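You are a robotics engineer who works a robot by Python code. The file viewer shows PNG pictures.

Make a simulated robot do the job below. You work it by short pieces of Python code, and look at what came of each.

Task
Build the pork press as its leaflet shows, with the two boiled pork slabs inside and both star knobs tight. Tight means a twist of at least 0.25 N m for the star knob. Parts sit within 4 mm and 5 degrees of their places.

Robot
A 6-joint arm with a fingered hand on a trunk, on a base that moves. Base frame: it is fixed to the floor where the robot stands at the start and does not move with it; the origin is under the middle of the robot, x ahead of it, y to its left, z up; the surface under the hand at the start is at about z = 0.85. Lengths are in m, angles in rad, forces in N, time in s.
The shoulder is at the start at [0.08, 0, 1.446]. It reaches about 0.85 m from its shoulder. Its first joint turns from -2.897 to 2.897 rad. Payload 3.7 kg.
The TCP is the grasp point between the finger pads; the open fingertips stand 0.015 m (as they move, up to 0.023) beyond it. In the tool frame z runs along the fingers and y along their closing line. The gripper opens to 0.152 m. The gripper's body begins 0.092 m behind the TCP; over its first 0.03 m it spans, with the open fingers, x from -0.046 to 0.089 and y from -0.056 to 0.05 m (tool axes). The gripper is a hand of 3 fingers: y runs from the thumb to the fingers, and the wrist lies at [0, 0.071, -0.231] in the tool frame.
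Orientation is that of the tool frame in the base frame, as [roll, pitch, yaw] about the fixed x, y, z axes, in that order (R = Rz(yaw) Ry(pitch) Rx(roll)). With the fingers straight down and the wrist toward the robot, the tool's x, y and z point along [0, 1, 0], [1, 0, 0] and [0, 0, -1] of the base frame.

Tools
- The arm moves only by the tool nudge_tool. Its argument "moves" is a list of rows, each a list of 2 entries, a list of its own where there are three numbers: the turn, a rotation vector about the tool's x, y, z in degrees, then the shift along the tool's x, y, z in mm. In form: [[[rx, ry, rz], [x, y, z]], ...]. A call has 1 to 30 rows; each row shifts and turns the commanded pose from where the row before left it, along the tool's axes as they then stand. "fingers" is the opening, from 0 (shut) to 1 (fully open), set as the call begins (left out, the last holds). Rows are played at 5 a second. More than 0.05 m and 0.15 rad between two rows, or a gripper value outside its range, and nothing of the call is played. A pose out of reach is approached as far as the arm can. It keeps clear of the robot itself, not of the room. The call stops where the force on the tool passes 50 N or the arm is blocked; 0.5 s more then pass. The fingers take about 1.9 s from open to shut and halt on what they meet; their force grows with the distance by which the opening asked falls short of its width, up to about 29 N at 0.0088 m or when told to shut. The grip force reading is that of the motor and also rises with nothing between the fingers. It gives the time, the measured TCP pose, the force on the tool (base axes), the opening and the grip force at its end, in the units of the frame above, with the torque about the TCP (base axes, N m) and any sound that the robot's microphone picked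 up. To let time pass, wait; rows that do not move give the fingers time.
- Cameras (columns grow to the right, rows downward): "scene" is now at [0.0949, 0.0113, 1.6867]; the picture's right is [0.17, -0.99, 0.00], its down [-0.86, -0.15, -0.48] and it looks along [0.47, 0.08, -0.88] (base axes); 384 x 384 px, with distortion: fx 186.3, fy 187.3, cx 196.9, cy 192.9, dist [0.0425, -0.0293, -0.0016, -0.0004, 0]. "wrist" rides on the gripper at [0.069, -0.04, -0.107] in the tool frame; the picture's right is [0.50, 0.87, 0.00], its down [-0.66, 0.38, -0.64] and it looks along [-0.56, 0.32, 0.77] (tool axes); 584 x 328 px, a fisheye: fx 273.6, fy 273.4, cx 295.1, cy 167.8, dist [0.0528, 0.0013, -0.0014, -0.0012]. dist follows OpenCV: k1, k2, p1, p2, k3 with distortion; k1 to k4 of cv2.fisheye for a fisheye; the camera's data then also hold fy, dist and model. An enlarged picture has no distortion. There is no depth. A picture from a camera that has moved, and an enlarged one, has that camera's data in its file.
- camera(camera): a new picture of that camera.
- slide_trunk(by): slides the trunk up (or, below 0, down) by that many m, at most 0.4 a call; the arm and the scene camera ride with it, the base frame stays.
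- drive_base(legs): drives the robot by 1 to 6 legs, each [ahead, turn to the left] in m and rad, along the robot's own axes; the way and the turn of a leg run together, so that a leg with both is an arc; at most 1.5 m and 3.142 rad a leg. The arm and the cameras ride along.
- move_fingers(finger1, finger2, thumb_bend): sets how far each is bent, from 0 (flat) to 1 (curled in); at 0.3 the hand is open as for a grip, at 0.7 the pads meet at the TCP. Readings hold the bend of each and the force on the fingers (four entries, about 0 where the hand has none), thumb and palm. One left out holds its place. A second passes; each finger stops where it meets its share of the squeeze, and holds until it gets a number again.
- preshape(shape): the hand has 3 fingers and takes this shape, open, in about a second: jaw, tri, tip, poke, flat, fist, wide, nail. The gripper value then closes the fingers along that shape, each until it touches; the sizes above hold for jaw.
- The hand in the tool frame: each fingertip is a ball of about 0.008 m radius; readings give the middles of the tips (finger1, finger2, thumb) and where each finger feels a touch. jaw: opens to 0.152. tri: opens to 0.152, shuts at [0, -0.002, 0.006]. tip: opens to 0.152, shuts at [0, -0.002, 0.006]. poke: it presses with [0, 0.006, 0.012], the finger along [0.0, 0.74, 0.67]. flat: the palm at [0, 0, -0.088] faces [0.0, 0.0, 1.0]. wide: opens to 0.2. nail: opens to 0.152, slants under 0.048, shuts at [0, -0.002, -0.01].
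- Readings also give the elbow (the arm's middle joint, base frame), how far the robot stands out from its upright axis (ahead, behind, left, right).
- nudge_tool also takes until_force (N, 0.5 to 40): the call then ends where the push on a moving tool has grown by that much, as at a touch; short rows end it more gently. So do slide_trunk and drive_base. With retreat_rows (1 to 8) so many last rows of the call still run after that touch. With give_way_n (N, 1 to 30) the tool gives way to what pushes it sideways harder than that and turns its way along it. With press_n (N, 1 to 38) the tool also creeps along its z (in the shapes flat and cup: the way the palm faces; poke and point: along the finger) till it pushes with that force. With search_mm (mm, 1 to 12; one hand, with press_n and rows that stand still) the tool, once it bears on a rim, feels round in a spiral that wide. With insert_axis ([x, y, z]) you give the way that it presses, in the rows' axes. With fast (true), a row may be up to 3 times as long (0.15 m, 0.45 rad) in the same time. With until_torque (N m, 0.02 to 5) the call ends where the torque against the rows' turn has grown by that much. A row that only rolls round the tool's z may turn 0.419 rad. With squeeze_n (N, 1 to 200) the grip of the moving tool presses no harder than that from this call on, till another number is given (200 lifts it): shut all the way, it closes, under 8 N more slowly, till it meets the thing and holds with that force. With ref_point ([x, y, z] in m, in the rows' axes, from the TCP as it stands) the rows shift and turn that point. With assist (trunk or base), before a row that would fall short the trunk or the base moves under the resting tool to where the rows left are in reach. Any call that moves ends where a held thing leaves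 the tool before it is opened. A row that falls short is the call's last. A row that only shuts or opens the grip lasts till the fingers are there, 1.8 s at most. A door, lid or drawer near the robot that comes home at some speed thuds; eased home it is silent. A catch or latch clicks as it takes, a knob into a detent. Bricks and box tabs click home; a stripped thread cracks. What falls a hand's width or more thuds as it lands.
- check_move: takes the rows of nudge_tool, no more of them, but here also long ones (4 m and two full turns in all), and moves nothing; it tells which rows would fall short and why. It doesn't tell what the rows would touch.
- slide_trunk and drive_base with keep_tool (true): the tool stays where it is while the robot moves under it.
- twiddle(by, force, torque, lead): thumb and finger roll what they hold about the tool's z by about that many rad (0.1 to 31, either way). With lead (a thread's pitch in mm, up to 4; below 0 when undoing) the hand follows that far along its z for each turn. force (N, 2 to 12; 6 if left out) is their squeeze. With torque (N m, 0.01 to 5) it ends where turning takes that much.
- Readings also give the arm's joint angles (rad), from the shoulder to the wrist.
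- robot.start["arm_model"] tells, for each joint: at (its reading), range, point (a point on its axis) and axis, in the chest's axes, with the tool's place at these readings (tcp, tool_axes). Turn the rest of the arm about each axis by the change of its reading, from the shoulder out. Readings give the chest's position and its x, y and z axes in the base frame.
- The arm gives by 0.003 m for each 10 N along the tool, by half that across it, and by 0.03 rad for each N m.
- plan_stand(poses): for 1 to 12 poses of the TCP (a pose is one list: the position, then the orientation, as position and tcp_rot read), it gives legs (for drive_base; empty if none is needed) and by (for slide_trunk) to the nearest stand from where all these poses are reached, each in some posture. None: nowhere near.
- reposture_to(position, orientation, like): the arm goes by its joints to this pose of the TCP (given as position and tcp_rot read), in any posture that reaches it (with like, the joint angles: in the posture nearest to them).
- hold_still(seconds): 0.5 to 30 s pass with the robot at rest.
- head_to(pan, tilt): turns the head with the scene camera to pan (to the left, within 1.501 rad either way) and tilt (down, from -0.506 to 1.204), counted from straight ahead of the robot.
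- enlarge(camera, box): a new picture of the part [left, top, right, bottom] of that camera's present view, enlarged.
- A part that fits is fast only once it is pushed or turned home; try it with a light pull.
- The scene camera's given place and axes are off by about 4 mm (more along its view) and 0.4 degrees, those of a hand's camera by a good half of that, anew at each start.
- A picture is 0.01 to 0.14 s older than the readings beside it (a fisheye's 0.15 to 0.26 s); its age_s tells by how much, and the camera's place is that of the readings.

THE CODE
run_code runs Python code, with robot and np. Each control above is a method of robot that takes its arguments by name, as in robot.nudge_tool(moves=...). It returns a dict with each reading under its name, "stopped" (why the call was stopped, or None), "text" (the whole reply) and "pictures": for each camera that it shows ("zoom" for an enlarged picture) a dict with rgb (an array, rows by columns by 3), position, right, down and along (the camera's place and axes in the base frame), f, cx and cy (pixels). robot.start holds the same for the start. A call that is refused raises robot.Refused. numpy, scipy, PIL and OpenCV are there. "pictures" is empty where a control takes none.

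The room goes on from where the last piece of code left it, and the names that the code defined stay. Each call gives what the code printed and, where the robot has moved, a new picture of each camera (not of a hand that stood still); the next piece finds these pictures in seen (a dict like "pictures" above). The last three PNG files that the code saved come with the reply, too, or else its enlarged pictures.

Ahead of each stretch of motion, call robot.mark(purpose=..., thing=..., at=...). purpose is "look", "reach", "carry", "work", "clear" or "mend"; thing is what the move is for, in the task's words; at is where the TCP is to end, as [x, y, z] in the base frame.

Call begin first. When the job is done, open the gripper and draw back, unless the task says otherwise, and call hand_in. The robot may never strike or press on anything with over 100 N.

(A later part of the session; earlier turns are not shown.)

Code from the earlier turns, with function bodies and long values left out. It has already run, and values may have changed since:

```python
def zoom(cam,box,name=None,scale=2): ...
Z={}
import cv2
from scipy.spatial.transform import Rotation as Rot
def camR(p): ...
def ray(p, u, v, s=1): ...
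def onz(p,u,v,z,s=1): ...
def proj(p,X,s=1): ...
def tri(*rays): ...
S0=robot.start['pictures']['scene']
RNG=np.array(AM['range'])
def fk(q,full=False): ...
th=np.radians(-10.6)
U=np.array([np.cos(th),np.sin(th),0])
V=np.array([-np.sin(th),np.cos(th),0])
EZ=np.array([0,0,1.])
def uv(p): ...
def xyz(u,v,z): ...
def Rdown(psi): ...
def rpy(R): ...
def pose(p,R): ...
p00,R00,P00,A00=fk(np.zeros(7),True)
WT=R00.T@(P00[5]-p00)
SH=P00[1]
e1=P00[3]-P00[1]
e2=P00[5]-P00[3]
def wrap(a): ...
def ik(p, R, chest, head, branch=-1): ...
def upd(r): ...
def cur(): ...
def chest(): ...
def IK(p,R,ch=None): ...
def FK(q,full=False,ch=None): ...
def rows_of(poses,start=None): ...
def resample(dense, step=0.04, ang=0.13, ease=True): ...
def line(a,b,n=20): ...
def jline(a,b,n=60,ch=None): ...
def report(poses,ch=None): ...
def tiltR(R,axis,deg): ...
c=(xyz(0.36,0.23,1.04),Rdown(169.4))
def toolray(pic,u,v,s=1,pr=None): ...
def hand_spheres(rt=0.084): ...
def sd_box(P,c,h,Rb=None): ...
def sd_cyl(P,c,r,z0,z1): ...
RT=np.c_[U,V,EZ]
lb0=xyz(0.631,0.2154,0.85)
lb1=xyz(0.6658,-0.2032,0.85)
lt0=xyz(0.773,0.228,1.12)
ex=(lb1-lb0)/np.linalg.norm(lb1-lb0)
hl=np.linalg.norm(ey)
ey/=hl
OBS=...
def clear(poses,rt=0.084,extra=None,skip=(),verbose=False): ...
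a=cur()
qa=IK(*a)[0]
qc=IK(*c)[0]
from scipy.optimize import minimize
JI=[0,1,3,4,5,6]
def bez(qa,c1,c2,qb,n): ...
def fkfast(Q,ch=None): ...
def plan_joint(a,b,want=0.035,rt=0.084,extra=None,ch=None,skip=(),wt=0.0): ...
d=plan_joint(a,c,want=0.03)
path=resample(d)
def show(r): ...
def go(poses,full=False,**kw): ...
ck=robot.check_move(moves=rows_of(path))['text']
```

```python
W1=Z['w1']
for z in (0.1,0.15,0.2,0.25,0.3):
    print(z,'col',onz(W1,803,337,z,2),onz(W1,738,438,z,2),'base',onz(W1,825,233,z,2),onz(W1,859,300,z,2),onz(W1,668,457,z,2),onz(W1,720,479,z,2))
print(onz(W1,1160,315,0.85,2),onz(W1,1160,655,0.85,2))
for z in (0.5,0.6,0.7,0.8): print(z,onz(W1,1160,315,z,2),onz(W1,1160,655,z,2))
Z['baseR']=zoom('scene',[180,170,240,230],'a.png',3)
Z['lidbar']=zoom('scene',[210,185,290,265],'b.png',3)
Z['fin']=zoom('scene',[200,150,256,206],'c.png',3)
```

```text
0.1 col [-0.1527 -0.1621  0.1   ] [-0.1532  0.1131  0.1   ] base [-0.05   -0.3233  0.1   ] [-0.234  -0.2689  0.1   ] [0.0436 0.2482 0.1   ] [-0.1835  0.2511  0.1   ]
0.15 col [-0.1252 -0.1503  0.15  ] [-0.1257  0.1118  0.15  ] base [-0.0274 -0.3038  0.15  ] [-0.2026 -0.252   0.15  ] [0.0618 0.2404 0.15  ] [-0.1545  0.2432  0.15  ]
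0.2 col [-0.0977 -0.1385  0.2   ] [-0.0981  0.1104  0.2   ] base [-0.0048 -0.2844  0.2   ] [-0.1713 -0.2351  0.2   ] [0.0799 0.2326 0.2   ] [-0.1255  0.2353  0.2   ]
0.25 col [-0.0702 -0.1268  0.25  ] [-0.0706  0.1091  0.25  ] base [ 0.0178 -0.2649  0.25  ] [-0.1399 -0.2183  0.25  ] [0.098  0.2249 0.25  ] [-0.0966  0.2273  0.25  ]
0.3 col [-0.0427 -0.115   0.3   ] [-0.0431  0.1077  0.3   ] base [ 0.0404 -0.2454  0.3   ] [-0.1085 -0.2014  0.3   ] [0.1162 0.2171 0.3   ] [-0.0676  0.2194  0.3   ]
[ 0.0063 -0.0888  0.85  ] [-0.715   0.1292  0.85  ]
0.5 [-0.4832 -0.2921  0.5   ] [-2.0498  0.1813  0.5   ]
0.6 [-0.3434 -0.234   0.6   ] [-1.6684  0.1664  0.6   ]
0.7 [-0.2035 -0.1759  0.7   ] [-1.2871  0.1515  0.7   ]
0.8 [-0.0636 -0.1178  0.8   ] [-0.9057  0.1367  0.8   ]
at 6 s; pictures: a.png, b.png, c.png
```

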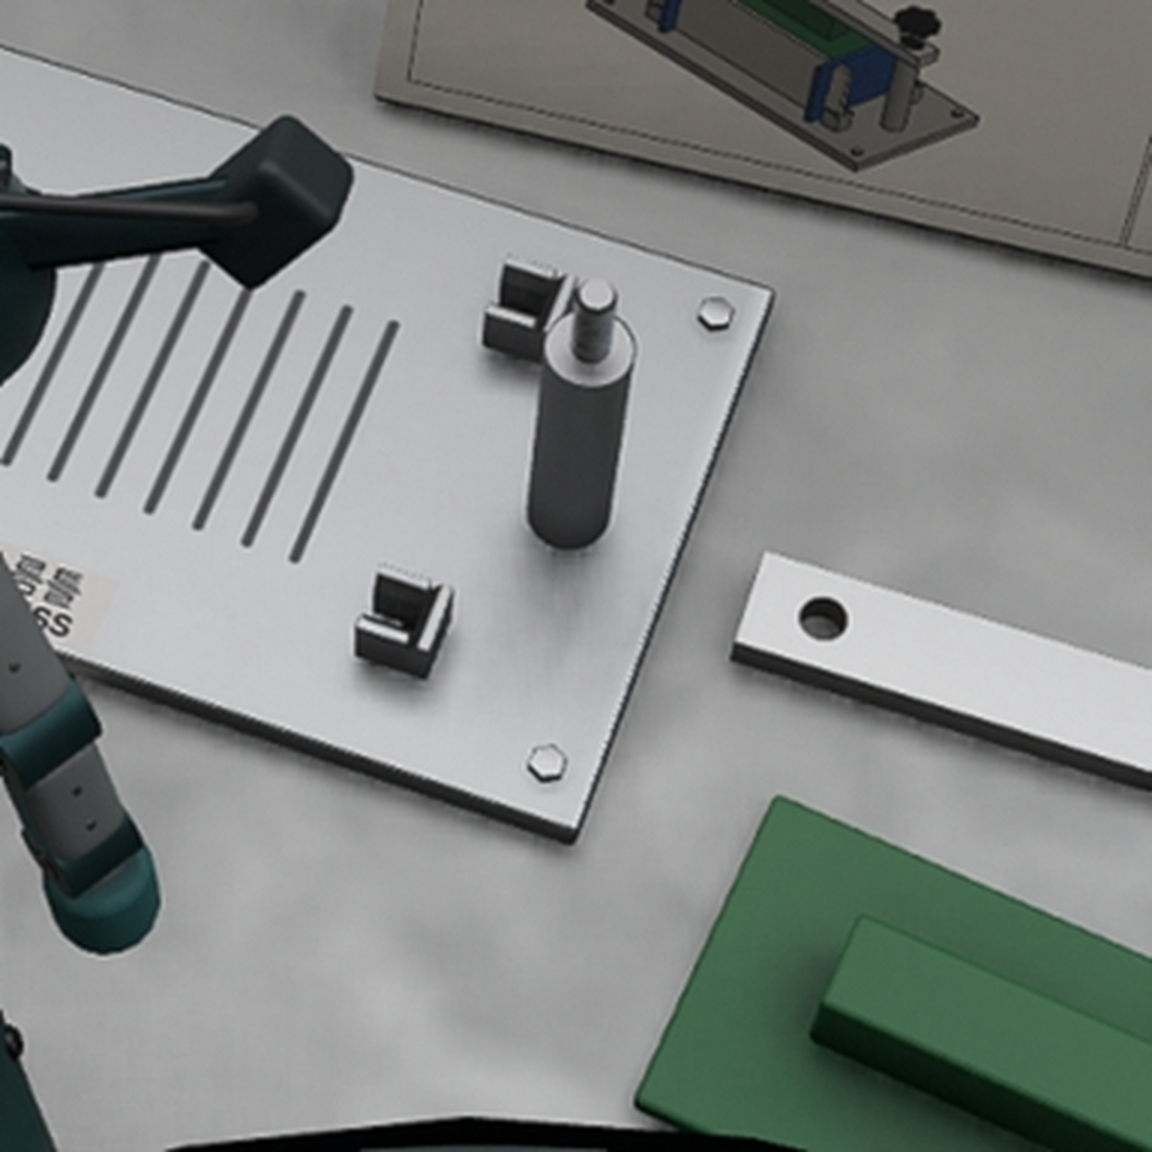

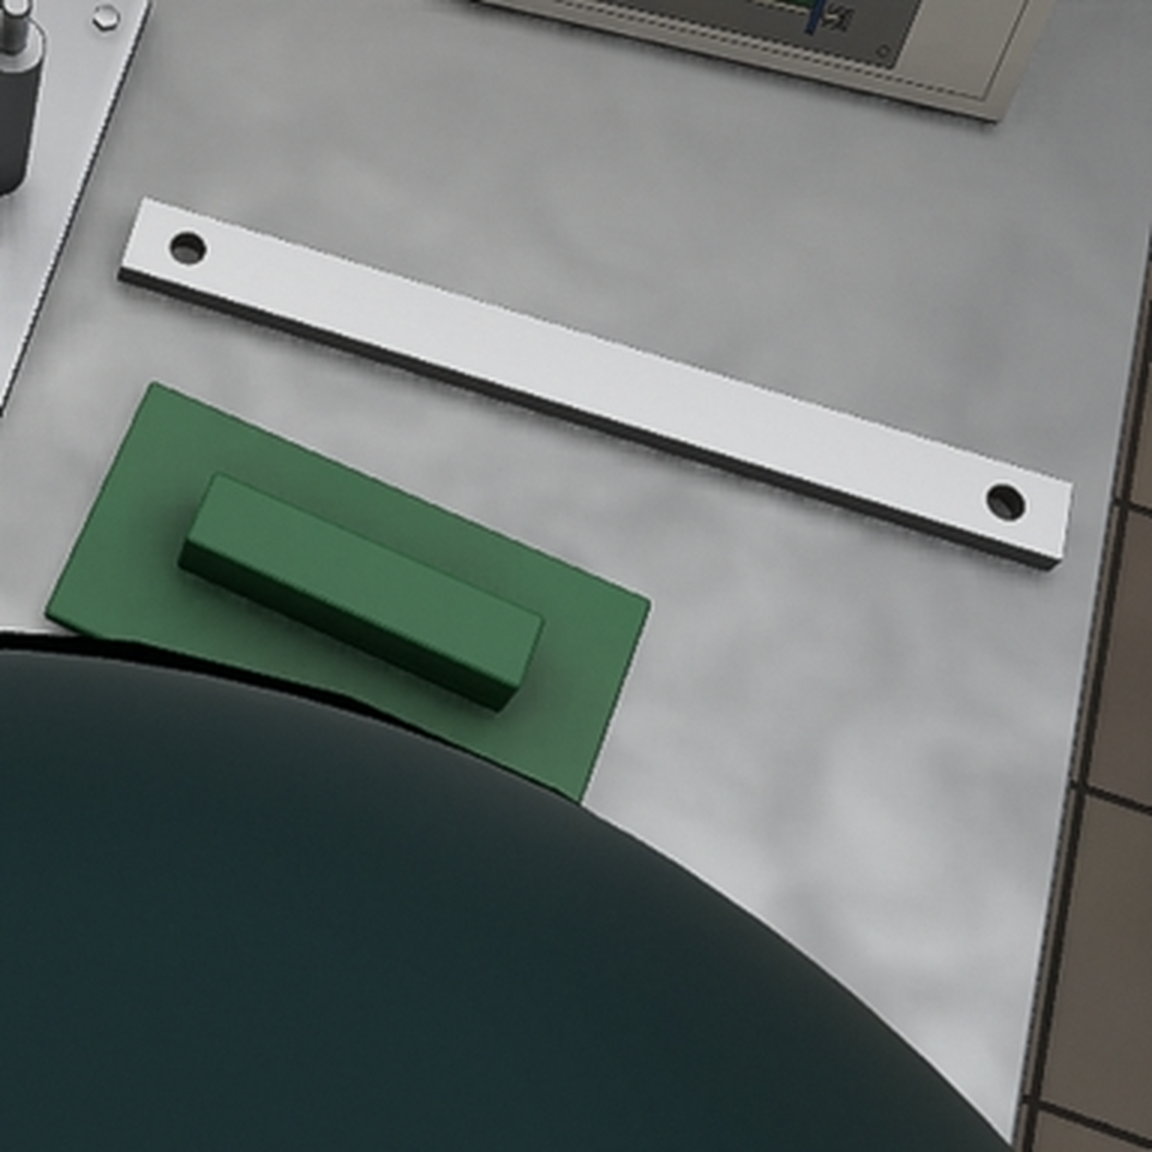

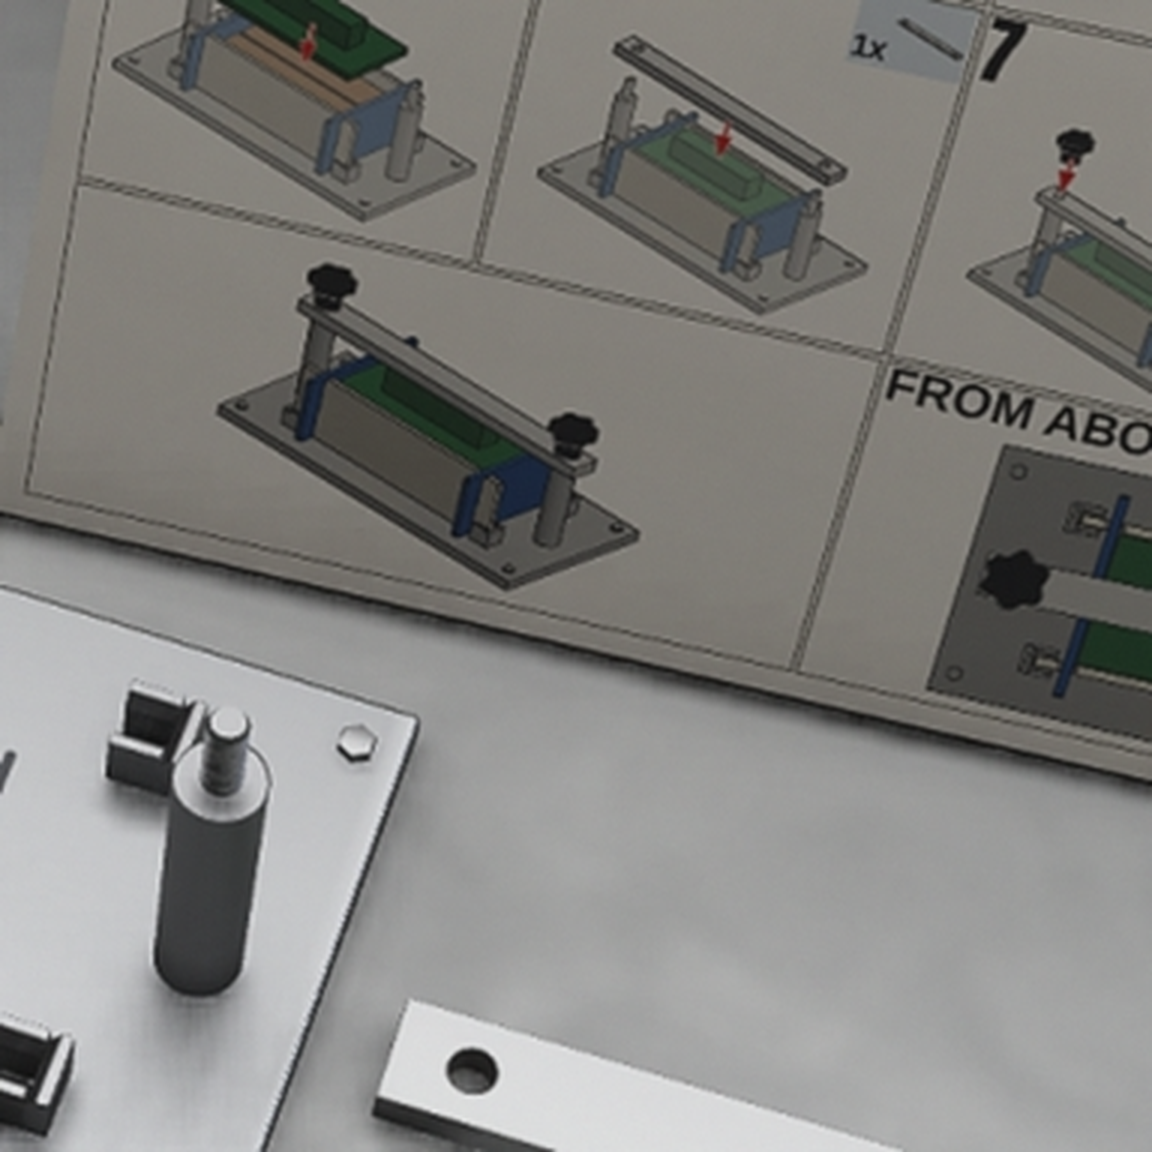

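```python
for px in [(0,297),(60,285),(120,262),(160,240),(200,229),(250,240),(300,285),(340,325),(383,350)]:
    print(px,onz(S0,*px,0.88))
def stand(us,vs,hdeg,zs):
    h=th+np.radians(hdeg); return (xyz(us,vs,zs)-0.08*np.array([np.cos(h),np.sin(h),0]),h)
def Rt(psi): return Rdown(psi+np.degrees(th))
def tests(ch,L):
    for n,(u_,v_,zs,ps) in L.items():
        o=[]
        for z in zs:
            q,m,dr=ik(xyz(u_,v_,z),Rt(ps),*ch); o.append('m%.2f dr%.3f q5 %.2f q6 %.2f'%(m,dr,q[5],q[6]))
        print('%-6s'%n,' | '.join(o))
L1_=dict(w1=(.534,.61,(.90,1.0),180),w2=(.484,.61,(.90,1.0),180),far=(.567,.258,(.90,1.03),180),near=(.473,.258,(.90,1.03),180))
for s in [(0.19,0.16,42,1.446),(0.21,0.17,40,1.446),(0.19,0.16,42,1.42)]:
    print(s); tests(stand(*s),L1_)
L2_=dict(b1=(.434,.61,(.90,1.0),180),b2=(.384,.61,(.90,1.0),180),bL=(.52,.345,(.90,1.0),90),bR=(.52,.171,(.90,1.0),90),
 p1=(.685,.621,(.89,1.0),-90),p2=(.717,.551,(.89,1.0),-90),pf=(.541,.258,(.90,1.0),180),pn=(.499,.258,(.90,1.0),180),
 lid=(.405,-.036,(.87,1.0),175),bar=(.513,-.089,(.86,1.0),182),k1=(.727,.389,(.87,1.0),-140),k2=(.812,.379,(.87,1.0),-150),kL=(.52,.395,(.97,1.02),-135),kR=(.52,.121,(.97,1.02),180))
for s in [(0.21,0.39,0,1.446),(0.21,0.39,0,1.38),(0.25,0.39,0,1.446)]:
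    print(s); tests(stand(*s),L2_)
```

```text
(0, 297) [-0.0379  0.7435  0.88  ]
(60, 285) [0.0446 0.5366 0.88  ]
(120, 262) [0.1627 0.3412 0.88  ]
(160, 240) [0.2763 0.205  0.88  ]
(200, 229) [0.3539 0.0424 0.88  ]
(250, 240) [ 0.3433 -0.1785  0.88  ]
(300, 285) [ 0.2027 -0.3731  0.88  ]
(340, 325) [ 0.0952 -0.5025  0.88  ]
(383, 350) [ 0.0373 -0.6466  0.88  ]
(0.19, 0.16, 42, 1.446)
w1     m0.20 dr-0.007 q5 -0.92 q6 -1.71 | m0.65 dr0.038 q5 -1.36 q6 -2.10
w2     m0.63 dr0.014 q5 -1.14 q6 -1.81 | m0.53 dr0.060 q5 -1.48 q6 -2.08
far    m0.20 dr0.157 q5 -1.12 q6 -2.81 | m0.09 dr0.236 q5 -1.60 q6 -2.91
near   m0.32 dr0.214 q5 -1.17 q6 -2.68 | m0.17 dr0.309 q5 -1.68 q6 -2.83
(0.21, 0.17, 40, 1.446)
w1     m0.56 dr0.009 q5 -1.07 q6 -1.84 | m0.58 dr0.056 q5 -1.43 q6 -2.12
w2     m0.78 dr0.029 q5 -1.23 q6 -1.85 | m0.47 dr0.077 q5 -1.54 q6 -2.09
far    m0.18 dr0.172 q5 -1.13 q6 -2.82 | m0.08 dr0.255 q5 -1.62 q6 -2.92
near   m0.32 dr0.227 q5 -1.16 q6 -2.68 | m0.12 dr0.326 q5 -1.69 q6 -2.84
(0.19, 0.16, 42, 1.42)
w1     m0.49 dr0.006 q5 -1.07 q6 -1.87 | m0.57 dr0.048 q5 -1.43 q6 -2.15
w2     m0.76 dr0.027 q5 -1.25 q6 -1.91 | m0.46 dr0.070 q5 -1.55 q6 -2.13
far    m0.17 dr0.174 q5 -1.22 q6 -2.83 | m0.08 dr0.248 q5 -1.70 q6 -2.93
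near   m0.29 dr0.235 q5 -1.27 q6 -2.71 | m0.13 dr0.324 q5 -1.80 q6 -2.87
(0.21, 0.39, 0, 1.446)
b1     m0.61 dr0.193 q5 -1.39 q6 -2.20 | m0.28 dr0.263 q5 -1.72 q6 -2.41
b2     m0.52 dr0.209 q5 -1.48 q6 -2.06 | m0.20 dr0.282 q5 -1.81 q6 -2.30
bL     m0.21 dr0.164 q5 -1.80 q6 -1.65 | m-0.06 dr0.229 q5 -2.07 q6 -1.93
bR     m0.55 dr0.141 q5 -1.45 q6 -2.04 | m0.26 dr0.201 q5 -1.75 q6 -2.26
p1     m0.56 dr0.009 q5 -1.18 q6 1.66 | m0.45 dr0.061 q5 -1.56 q6 1.98
p2     m0.20 dr-0.002 q5 -1.14 q6 1.41 | m0.39 dr0.049 q5 -1.61 q6 1.83
pf     m0.36 dr0.177 q5 -1.18 q6 2.65 | m0.24 dr0.244 q5 -1.55 q6 2.76
pn     m0.43 dr0.201 q5 -1.21 q6 2.57 | m0.29 dr0.273 q5 -1.58 q6 2.71
lid    m0.73 dr0.049 q5 -1.28 q6 1.82 | m0.34 dr0.119 q5 -1.67 q6 2.12
bar    m0.20 dr-0.035 q5 -0.97 q6 1.57 | m0.61 dr0.031 q5 -1.40 q6 1.97
k1     m0.81 dr0.028 q5 -0.97 q6 2.11 | m0.59 dr0.094 q5 -1.41 q6 2.39
k2     m0.20 dr-0.036 q5 -0.64 q6 2.09 | m0.56 dr0.023 q5 -1.08 q6 2.44
kL     m0.39 dr0.247 q5 -1.62 q6 2.35 | m0.21 dr0.279 q5 -1.79 q6 2.46
kR     m0.50 dr0.171 q5 -1.51 q6 2.40 | m0.34 dr0.197 q5 -1.67 q6 2.48
(0.21, 0.39, 0, 1.38)
b1     m0.40 dr0.241 q5 -1.61 q6 -2.33 | m0.05 dr0.300 q5 -1.96 q6 -2.56
b2     m0.31 dr0.259 q5 -1.69 q6 -2.21 | m-0.03 dr0.322 q5 -2.04 q6 -2.49
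bL     m0.03 dr0.208 q5 -1.98 q6 -1.83 | m-0.22 dr0.262 q5 -2.23 q6 -2.17
bR     m0.36 dr0.182 q5 -1.65 q6 -2.19 | m0.07 dr0.232 q5 -1.94 q6 -2.41
p1     m0.57 dr0.043 q5 -1.43 q6 1.88 | m0.28 dr0.084 q5 -1.73 q6 2.11
p2     m0.53 dr0.030 q5 -1.48 q6 1.73 | m0.23 dr0.071 q5 -1.78 q6 1.97
pf     m0.28 dr0.223 q5 -1.42 q6 2.72 | m0.16 dr0.279 q5 -1.80 q6 2.84
pn     m0.34 dr0.250 q5 -1.45 q6 2.67 | m0.16 dr0.311 q5 -1.85 q6 2.81
lid    m0.52 dr0.088 q5 -1.49 q6 1.98 | m0.17 dr0.144 q5 -1.83 q6 2.25
bar    m0.20 dr-0.001 q5 -1.03 q6 1.64 | m0.43 dr0.052 q5 -1.58 q6 2.10
k1     m0.72 dr0.064 q5 -1.22 q6 2.28 | m0.41 dr0.119 q5 -1.60 q6 2.49
k2     m0.20 dr-0.003 q5 -0.72 q6 2.18 | m0.46 dr0.044 q5 -1.29 q6 2.54
kL     m0.16 dr0.288 q5 -1.85 q6 2.49 | m-0.02 dr0.313 q5 -2.03 q6 2.62
kR     m0.29 dr0.205 q5 -1.72 q6 2.51 | m0.14 dr0.225 q5 -1.87 q6 2.60
(0.25, 0.39, 0, 1.446)
b1     m0.54 dr0.206 q5 -1.46 q6 -2.09 | m0.22 dr0.279 q5 -1.79 q6 -2.32
b2     m0.43 dr0.217 q5 -1.57 q6 -1.93 | m0.12 dr0.293 q5 -1.89 q6 -2.19
bL     m0.19 dr0.191 q5 -1.81 q6 -1.65 | m-0.09 dr0.261 q5 -2.09 q6 -1.95
bR     m0.57 dr0.166 q5 -1.44 q6 -2.10 | m0.26 dr0.231 q5 -1.75 q6 -2.32
p1     m0.71 dr0.041 q5 -1.30 q6 1.81 | m0.38 dr0.096 q5 -1.63 q6 2.06
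p2     m0.64 dr0.031 q5 -1.37 q6 1.65 | m0.31 dr0.085 q5 -1.70 q6 1.92
pf     m0.42 dr0.200 q5 -1.21 q6 2.58 | m0.29 dr0.272 q5 -1.58 q6 2.71
pn     m0.52 dr0.221 q5 -1.23 q6 2.48 | m0.23 dr0.298 q5 -1.61 q6 2.64
lid    m0.65 dr0.057 q5 -1.35 q6 1.76 | m0.28 dr0.128 q5 -1.73 q6 2.06
bar    m0.20 dr-0.021 q5 -1.00 q6 1.50 | m0.51 dr0.046 q5 -1.50 q6 1.96
k1     m0.82 dr0.059 q5 -1.08 q6 2.18 | m0.51 dr0.130 q5 -1.50 q6 2.43
k2     m0.20 dr-0.003 q5 -0.62 q6 2.05 | m0.49 dr0.060 q5 -1.24 q6 2.51
kL     m0.32 dr0.274 q5 -1.63 q6 2.32 | m0.18 dr0.309 q5 -1.82 q6 2.44
kR     m0.43 dr0.192 q5 -1.57 q6 2.34 | m0.28 dr0.219 q5 -1.73 q6 2.44
at 6 s; pictures: none, as the robot has not moved
```

```python
POSE={'w0a':(np.array(robot.start['position']),Rot.from_euler('xyz',robot.start['tcp_rot']).as_matrix())}
POSE['w0b']=POSE['h']=POSE['h2']=POSE['w0a']
def wz(key,box,name=None,scale=2):
    Z[key]=zoom('wrist',box,name,scale); POSE[key]=cur(); return Z[key]
POSE['w1']=cur()
wz('w1a',[130,0,260,150]); wz('w1b',[60,0,330,20])
Z['s1base']=zoom('scene',[170,165,234,229])
tests(stand(0.177,0.16,42,1.39),L1_)
robot.mark(purpose='reach',thing='long wall',at=[0.389,0.425,1.042])
r=upd(robot.drive_base(legs=[[0,float(th+np.radians(42))],[0.159,0]])); print(r['text'])
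```

```text
w1     m0.63 dr0.014 q5 -1.16 q6 -1.98 | m0.53 dr0.050 q5 -1.48 q6 -2.20
w2     m0.69 dr0.036 q5 -1.32 q6 -1.99 | m0.41 dr0.074 q5 -1.60 q6 -2.19
far    m0.14 dr0.184 q5 -1.32 q6 -2.86 | m0.05 dr0.249 q5 -1.79 q6 -2.95
near   m0.23 dr0.250 q5 -1.38 q6 -2.77 | m0.09 dr0.329 q5 -1.92 q6 -2.92
clock: 8.7
position: [0.3814, 0.4313, 1.0435]
tcp_rot: [3.139, 0.0, -1.194]
ft_force: [0.3, -0.2, 0.5]
ft_torque: [0.02, 0.0, 0.04]
finger_gap: 0.1518
grasp_force: 0.0
shape: jaw
bend: [0.3, 0.3, 0.3]
finger forces: [0.0, 0.0, 0.0, 0.1, 0.1, 0.0]
fingertips: [[0.0733, 0.0422, 0.0063], [-0.073, 0.0418, 0.0054], [-0.0002, -0.0843, 0.0062]]
joint angles: [-0.613, 0.166, 0.0, 2.178, -0.49, -1.789, -2.588]
elbow: [0.2357, 0.2106, 1.1148]
trunk travel left (down, up): [-0.806, 0.034]
robot x, y, heading: [0.1338, 0.0846, 0.569]
stands out: [0.488, 0.268, 0.304, 0.304]
chest position: [0.1314, 0.0829, 1.4457]
chest axes: [[0.8454, 0.5342, 0.0028], [-0.5342, 0.8454, -0.0001], [-0.0024, -0.0014, 1.0]]
head pan, tilt: [0.173, 1.068]
at 9 s; pictures: scene, wrist, 037_zoom.png, 038_zoom.png, 039_zoom.png
```

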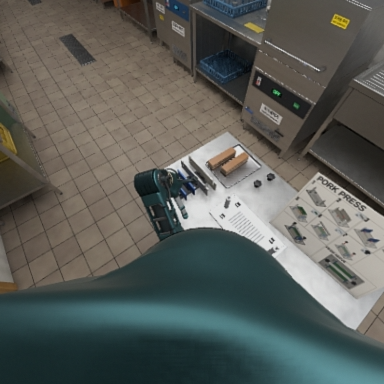

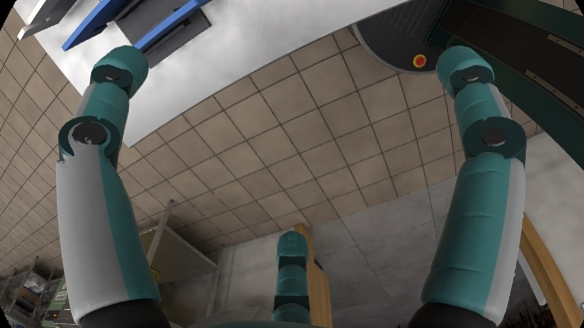

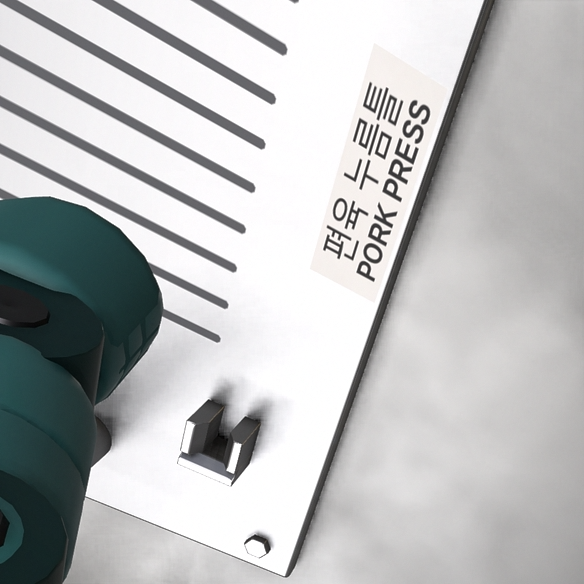

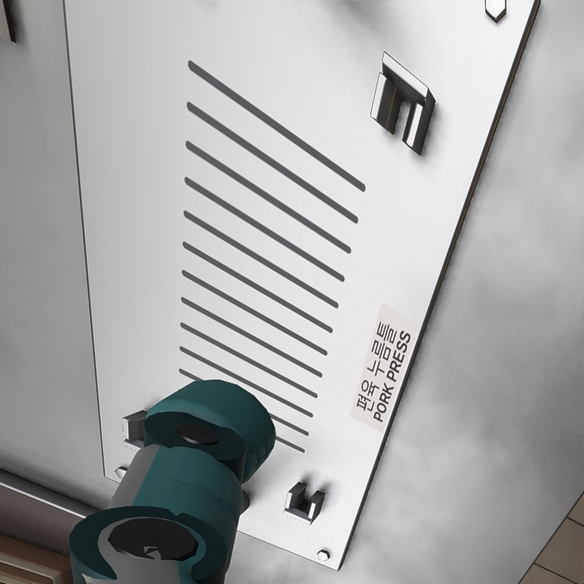

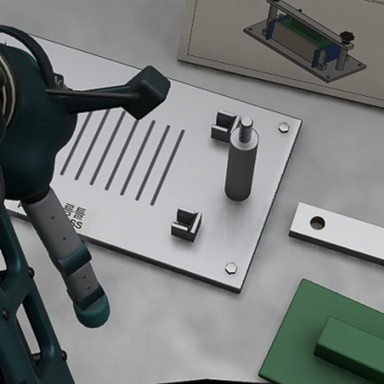

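```python
r=robot.camera(camera='scene'); print(r['text']); print({k:v for k,v in r['pictures']['scene'].items() if k!='rgb'}); print({k:v for k,v in seen['scene'].items() if k!='rgb'})
Z['s2base']=zoom('scene',[208,190,288,270],'a.png',3)
Z['s2rack']=zoom('scene',[164,146,228,210],'b.png',3)
Z['s2pork']=zoom('scene',[200,134,280,214])
wz('w2a',[0,0,260,60],'c.png',2)
```

```text
taken
{'position': array([0.204 , 0.1425, 1.6869]), 'right': array([ 0.6714, -0.7411,  0.0006]), 'down': array([-0.6483, -0.5877, -0.484 ]), 'along': array([ 0.359 ,  0.3246, -0.8751]), 'f': 186.3, 'cx': 196.9, 'cy': 192.9, 'fy': 187.3, 'dist': array([ 0.0425, -0.0293, -0.0016, -0.0004,  0.    ]), 'model': 'radial', 'age_s': 0.027}
{'position': array([0.204 , 0.1425, 1.6869]), 'right': array([ 0.6714, -0.7411,  0.0006]), 'down': array([-0.6483, -0.5877, -0.484 ]), 'along': array([ 0.359 ,  0.3246, -0.8751]), 'f': 186.3, 'cx': 196.9, 'cy': 192.9, 'fy': 187.3, 'dist': array([ 0.0425, -0.0293, -0.0016, -0.0004,  0.    ]), 'model': 'radial', 'age_s': 0.027}
at 9 s; pictures: a.png, b.png, c.png
```

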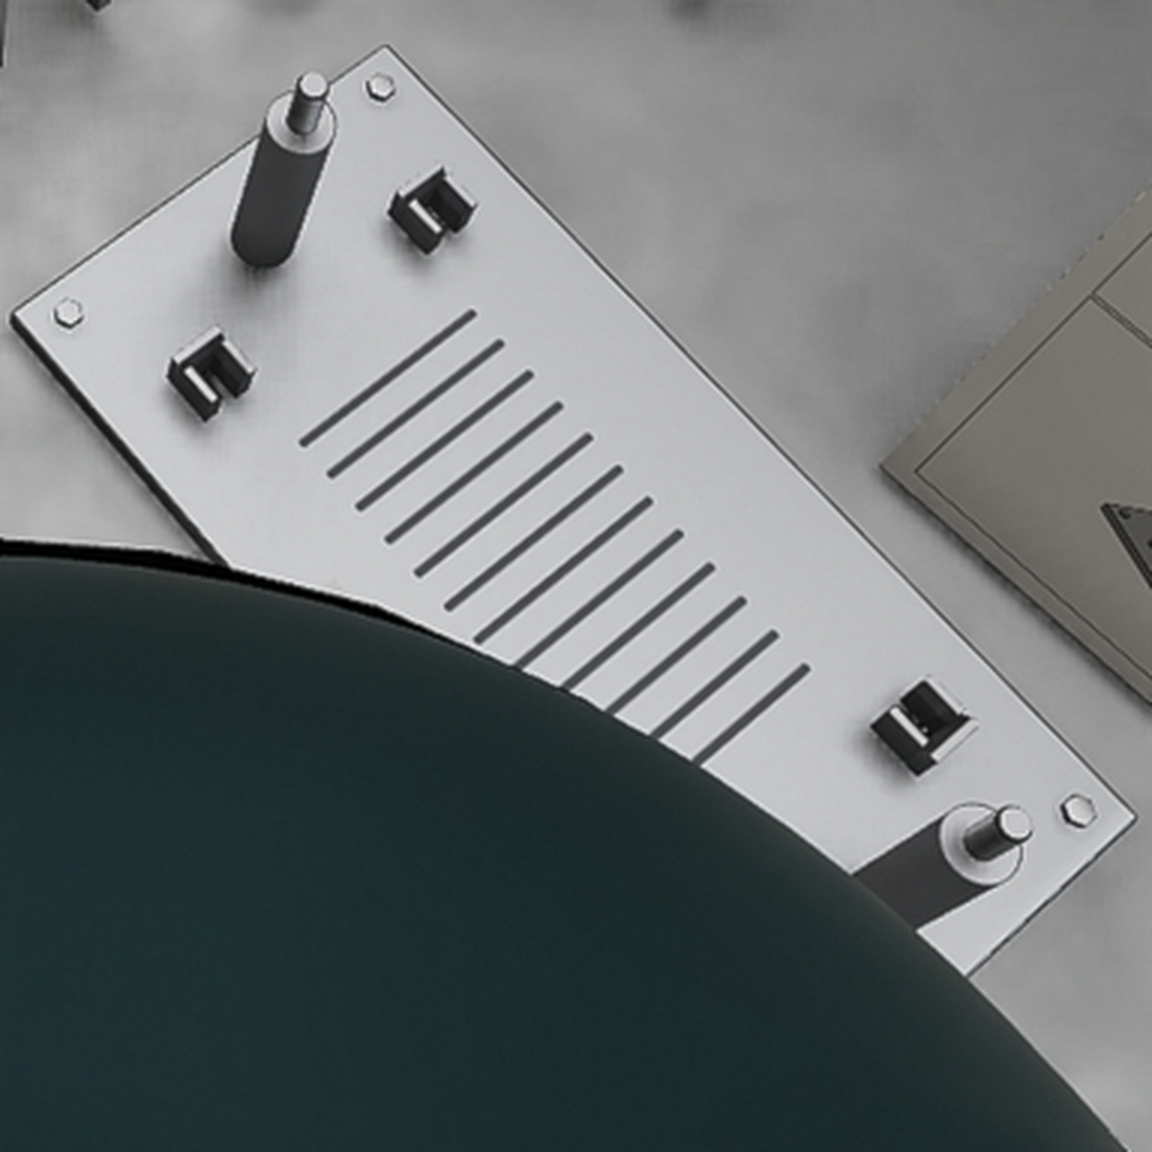

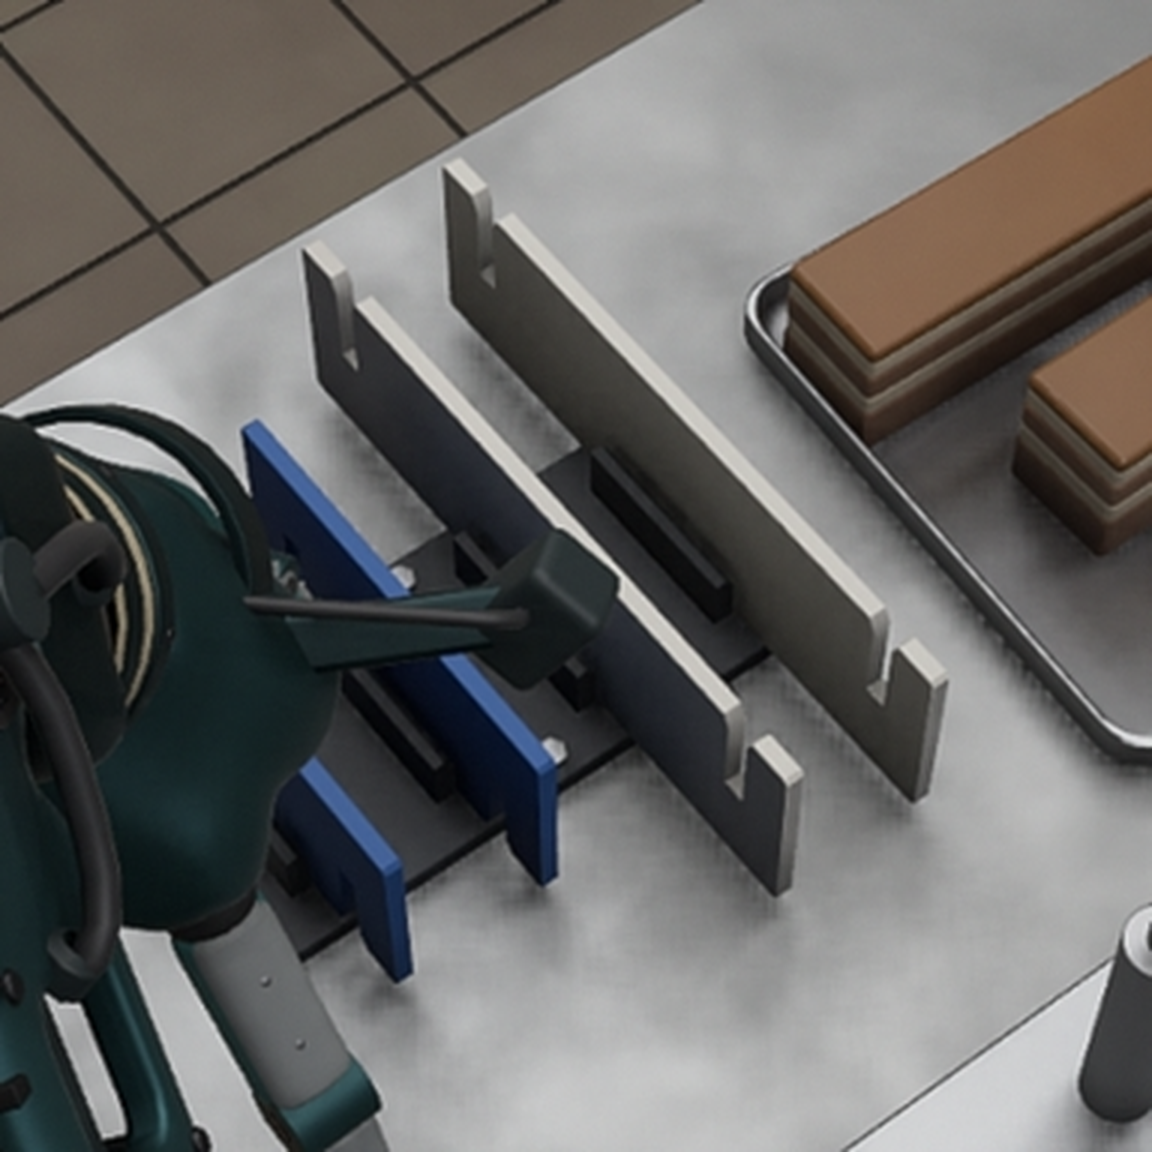

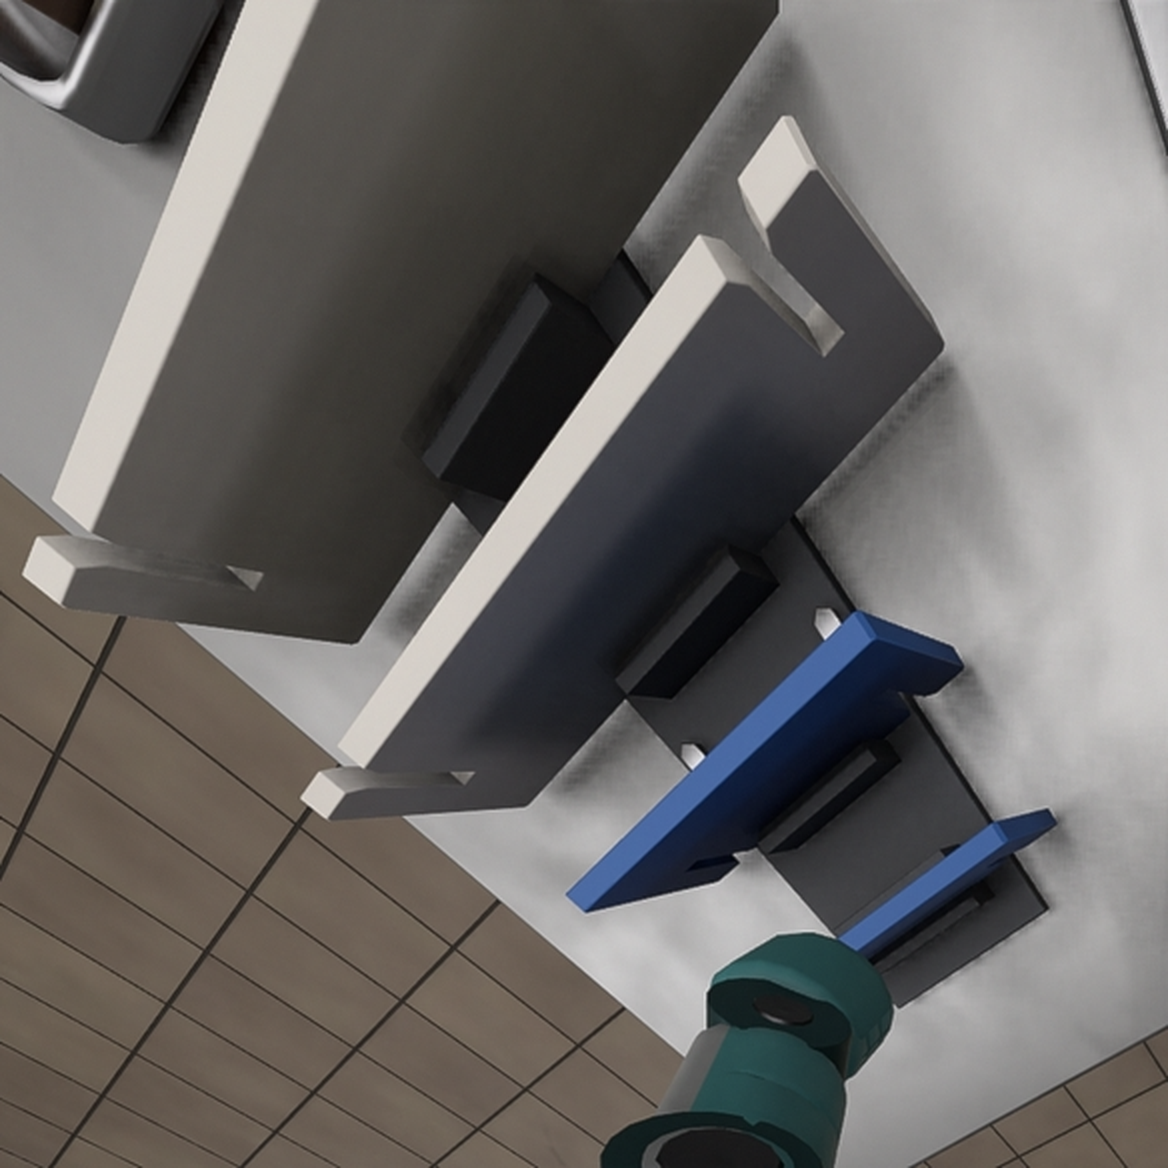

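```python
from scipy import ndimage as ndi
from scipy.optimize import least_squares
def ortho(pic,c,e1_,e2_,w,h,res=0.0002):
    a=np.arange(-w/2,w/2,res)+res/2; b=np.arange(-h/2,h/2,res)+res/2
    A,B_=np.meshgrid(a,b); X=c+A[...,None]*e1_+B_[...,None]*e2_
    q=proj(pic,X.reshape(-1,3)).reshape(*A.shape,2).astype(np.float32)
    ok=(((X-pic['position'])@pic['along'])>0)&(q[...,0]>1)&(q[...,1]>1)&(q[...,0]<pic['rgb'].shape[1]-2)&(q[...,1]<pic['rgb'].shape[0]-2)
    im=cv2.remap(np.ascontiguousarray(pic['rgb']),q[...,0],q[...,1],cv2.INTER_CUBIC); im[~ok]=0
    return im,X,ok
PC=xyz(0.52,0.258,0.858)
def grooves(pic,c=None):
    c=PC if c is None else c
    res=0.0002
    im,X,ok=ortho(pic,c,-V,-U,0.18,0.10,res); g=im.astype(float).mean(2)
    bg=ndi.uniform_filter(ndi.maximum_filter(ndi.gaussian_filter(g,2),(1,35)),(9,15)); lo=ndi.minimum_filter(ndi.gaussian_filter(g,2),(25,35))
    m=(g<(bg+lo)/2)&(bg-lo>25)&ok
    lab,n=ndi.label(m); out={}
    for i,s in enumerate(ndi.find_objects(lab)):
        h=(s[0].stop-s[0].start)*res; w=(s[1].stop-s[1].start)*res
        if not(0.072<h<0.083 and w<0.0065): continue
        yy,xx=np.nonzero(lab==i+1); k=np.polyfit(yy,xx,1); wd=np.median(np.bincount(yy)[yy.min():]); 
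        cnt=np.bincount(yy,minlength=len(g)).astype(float); y0,y1=yy.min(),yy.max()
        ya=y0+30-cnt[y0:y0+30].sum()/wd-0.5; yb=y1-30+cnt[y1-29:y1+1].sum()/wd+0.5
        ends=[X[0,0]+(-V)*np.polyval(k,y)*res+(-U)*y*res for y in (ya,yb)]
        idx=int(round(((ends[0]+ends[1])/2-c)@V/0.01362+5.5))
        out[idx]=proj(pic,np.array(ends))
    return out
GO={}
for k in ['h','w1','w1b','base','s2base','baseR','s1base']:
    GO[k]=grooves(Z[k]); print(k,sorted(GO[k]))
    for i in sorted(GO[k])[::4]: print('   ',i,[uv(onz(Z[k],*e,0.858))[:2] for e in GO[k][i]])
```

```text
h [0, 1, 2, 3, 4]
    0 [array([0.5562, 0.182 ]), array([0.4769, 0.1826])]
    4 [array([0.5569, 0.2383]), array([0.4856, 0.2386])]
w1 [0, 1, 2, 3, 4, 5, 6, 7, 8, 9]
    0 [array([0.5622, 0.1792]), array([0.4843, 0.1791])]
    4 [array([0.5617, 0.2343]), array([0.4844, 0.2342])]
    8 [array([0.5617, 0.2893]), array([0.4842, 0.2893])]
w1b [0, 1, 2, 3, 4, 5, 6, 7, 8, 9]
    0 [array([0.5618, 0.1792]), array([0.4836, 0.179 ])]
    4 [array([0.5617, 0.2343]), array([0.4835, 0.2343])]
    8 [array([0.5616, 0.2895]), array([0.4835, 0.2895])]
base [0, 1, 2, 3, 4, 5, 6, 7, 8, 9, 10, 11]
    0 [array([0.5588, 0.1839]), array([0.4822, 0.1839])]
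    4 [array([0.5589, 0.2383]), array([0.4822, 0.2383])]
    8 [array([0.5593, 0.2927]), array([0.4823, 0.2927])]
s2base [5, 6, 7, 8, 9, 10, 11]
    5 [array([0.5579, 0.2526]), array([0.4809, 0.2526])]
    9 [array([0.558, 0.307]), array([0.4808, 0.3071])]
baseR [0, 1, 2, 4]
    0 [array([0.5592, 0.1835]), array([0.4819, 0.1836])]
s1base [0, 1, 2, 4]
    0 [array([0.559 , 0.1835]), array([0.4818, 0.1835])]
at 9 s; pictures: none, as the robot has not moved
```

```python
GO['h']={i:v for i,v in GO['h'].items() if i<4}
PTS={
'w2TR':dict(s2rack=(793,785,3),walls=(886,505,3),w2a=(812,170,2)),
'w2BR':dict(s2rack=(779,897,3),walls=(952,636,3),w2a=(944,346,2)),
'w2TL':dict(s2rack=(303,250,3),walls=(172,271,3),w2a=(329,819,2)),
'w2BL':dict(s2rack=(318,380,3),walls=(273,410,3),w2a=(528,805,2)),
'w1TR':dict(s2rack=(936,686,3),walls=(977,361,3)),
'w1BR':dict(s2rack=(914,802,3),walls=(1036,497,3)),
'w1TL':dict(s2rack=(443,168,3),walls=(277,139,3),w2a=(62,605,2)),
'w1BL':dict(s2rack=(451,301,3),walls=(372,281,3),w2a=(356,643,2)),
'b1TR':dict(s2rack=(543,772,3),walls=(648,609,3),w2a=(880,636,2)),
'b1TL':dict(s2rack=(241,430,3),walls=(196,456,3),w2a=(588,911,2)),
'b1BR':dict(s2rack=(543,886,3),walls=(728,734,3),w2a=(963,665,2)),
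'studR':dict(s2base=(1013,824,3),baseR=(596,296,3),w0a=(376,868,2)),
'studL':dict(s2base=(312,85,3),base=(179,176,3)),
'shR':dict(s2base=(980,845,3),baseR=(591,349,3),w0a=(304,695,2)),
'shL':dict(s2base=(301,123,3),base=(199,230,3)),
'boltNR':dict(baseR=(547,763,3),w0b=(904,306,2),w1=(564,185,2)),
'boltNL':dict(s2base=(68,313,3),base=(85,574,3),w1a=(257,546,1),w1b=(323,555,1)),
'boltFL':dict(s2base=(380,87,3),base=(299,195,3)),
'boltFR':dict(s2base=(1077,810,3),baseR=(715,313,3)),
'barH1':dict(baseR=(823,618,3),lidbar=(188,248,3),w0b=(1026,711,2)),
'cFR':dict(s2base=(1136,818,3),baseR=(774,292,3),w0a=(400,940,2)),
'cNR':dict(baseR=(578,829,3),w0b=(815,308,2),w1=(593,179,2)),
}
CAL=dict(scene=np.zeros(6),wrist=np.zeros(6),px=0.0)
def isw(p): return p['rgb'].shape[1]==584
def corr(p,cal=None,extra=None):
    cal=CAL if cal is None else cal
    x=cal['wrist' if isw(p) else 'scene']
    if extra is not None: x=x+extra
    Rc=camR(p); u_,s_,vt=np.linalg.svd(Rc); Rc=u_@vt; R2=Rc@Rot.from_rotvec(x[3:]).as_matrix()
    q=dict(p); q.update(position=p['position']+Rc@x[:3],right=R2[:,0],down=R2[:,1],along=R2[:,2],cx=p['cx']+cal['px'],cy=p['cy']+cal['px']); return q
def stopkey(p): return (isw(p),)+tuple(np.round(p['position'],3))
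def BA(verbose=True):
    names=list(PTS); X0=np.array([tri(*[ray(corr(Z[k]),*o) for k,o in PTS[n].items()])[0] for n in names])
    keys=sorted({stopkey(Z[k]) for k in list(GO)+[k for n in PTS for k in PTS[n]]})
    def unpack(x):
        cal=dict(scene=x[:6],wrist=x[6:12],px=x[12]); pl=x[13:19]; ex=x[19:19+6*len(keys)].reshape(-1,6); X=x[19+6*len(keys):].reshape(-1,3); return cal,pl,ex,X
    def res(x,det=False):
        cal,pl,ex,X=unpack(x); out=[]; C={}; D={}
        def cam(k):
            if k not in C: C[k]=corr(Z[k],cal,ex[keys.index(stopkey(Z[k]))])
            return C[k]
        Up=np.array([np.cos(pl[3]),np.sin(pl[3]),0]);Vp=np.array([-Up[1],Up[0],0])
        for k,g in GO.items():
            if not g: continue
            M=np.array([pl[:3]+Vp*(i-5.5)*pl[4]+Up*s*pl[5] for i in g for s in (1,-1)])
            e=(proj(cam(k),M)-np.concatenate([g[i] for i in g])); out.append(e.ravel()/0.5); D[k]=np.sqrt((e**2).mean())
        for n,P in zip(names,X):
            for k,(a,b,s) in PTS[n].items():
                e=(proj(cam(k),P,s)[0]-(a,b))/s; out.append(e/(1.0 if isw(Z[k]) else 0.6)); D[n+'/'+k]=np.linalg.norm(e)
        out+=[x[:3]/0.004,x[3:6]/0.007,x[6:9]/0.0025,x[9:12]/0.0045,[x[12]/0.4],(ex/np.array([3e-4]*3+[8e-4]*3)).ravel()]
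        return D if det else np.concatenate(out)
    x0=np.r_[CAL['scene'],CAL['wrist'],CAL['px'],PC,th,0.0136,0.0385,np.zeros(6*len(keys)),X0.ravel()]
    s=least_squares(res,x0,x_scale='jac',loss='soft_l1',f_scale=2)
    cal,pl,ex,X=unpack(s.x); cov=np.linalg.inv(s.jac.T@s.jac); sd=np.sqrt(np.diag(cov))
    if verbose:
        print('cost',s.cost,len(s.fun)); 
        for k,sl in (('scene',slice(0,6)),('wrist',slice(6,12))): print(k,cal[k][:3]*1000,np.degrees(cal[k][3:]),'sd',sd[sl][:3]*1000,np.degrees(sd[sl][3:]))
        print('px',cal['px'],'plate',uv(pl[:3]),np.degrees(pl[3]),pl[4:],'sd',sd[13:16]*1000,np.degrees(sd[16]))
        print({k:round(float(v),2) for k,v in res(s.x,True).items() if v>0.9 or k in GO})
        for k,e in zip(keys,ex): print(k,e[:3]*1000,np.degrees(e[3:]))
    return cal,pl,dict(zip(names,X)),dict(zip(keys,ex))
cal,pl,XP,EX=BA()
for n in XP: print(n,uv(XP[n]))
```

```text
cost 50.99440743643206 369
scene [-0.9082 -2.1468  0.5007] [-0.2036  0.2719  0.2184] sd [1.3667 1.9413 2.1618] [0.1156 0.097  0.0988]
wrist [0.4167 1.0325 1.1331] [-0.1485  0.043   0.1882] sd [0.4739 1.4765 1.7597] [0.1233 0.1072 0.1167]
px -0.34157300217687364 plate [0.5179 0.2537 0.8644] -10.862322575446369 [0.0135 0.0381] sd [0.3695 0.3489 2.3513] 0.1090451724466106
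{'h': 0.34, 'w1': 0.18, 'w1b': 0.24, 'base': 0.22, 's2base': 0.15, 'baseR': 0.26, 's1base': 0.26, 'w2TR/s2rack': 1.34, 'w2BR/s2rack': 1.03, 'w2BR/w2a': 1.07, 'w2TL/w2a': 0.98, 'b1TR/s2rack': 1.21, 'studR/s2base': 0.94, 'boltNR/w1': 1.24, 'cFR/w0a': 1.19, 'cNR/baseR': 1.12, 'cNR/w0b': 1.09}
(False, np.float64(0.095), np.float64(0.011), np.float64(1.687)) [-0.1234 -0.0902  0.0599] [ 0.0513 -0.052   0.0356]
(False, np.float64(0.204), np.float64(0.142), np.float64(1.687)) [ 0.118   0.0781 -0.0571] [-0.0553  0.0573 -0.0322]
(True, np.float64(0.424), np.float64(0.085), np.float64(1.149)) [ 0.0521  0.0029 -0.1723] [-0.0126 -0.1126  0.0792]
(True, np.float64(0.445), np.float64(0.381), np.float64(1.15)) [-0.0477  0.0881  0.1056] [-0.0006  0.0636 -0.0408]
(True, np.float64(0.497), np.float64(0.04), np.float64(1.03)) [ 0.0016 -0.0761  0.0782] [ 0.0086  0.0207 -0.0174]
w2TR [0.4821 0.4899 0.9273]
w2BR [0.4815 0.4894 0.8649]
w2TL [0.481  0.7065 0.9324]
w2BL [0.4842 0.7128 0.8616]
w1TR [0.5294 0.4875 0.9321]
w1BR [0.5313 0.4894 0.8653]
w1TL [0.5297 0.7053 0.9335]
w1BL [0.5332 0.7105 0.864 ]
b1TR [0.4308 0.5291 0.9321]
b1TL [0.4331 0.6691 0.9276]
b1BR [0.4322 0.5312 0.8657]
studR [0.5164 0.118  0.9754]
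studL [0.5193 0.3906 0.9725]
shR [0.5177 0.1179 0.947 ]
shL [0.5195 0.39   0.9481]
boltNR [0.4474 0.1004 0.8669]
boltNL [0.449  0.4075 0.8671]
boltFL [0.5878 0.4068 0.8677]
boltFR [0.5875 0.0998 0.8646]
barH1 [0.5096 0.047  0.8665]
cFR [0.6002 0.0872 0.8642]
cNR [0.4341 0.0885 0.8637]
at 9 s; pictures: none, as the robot has not moved
```

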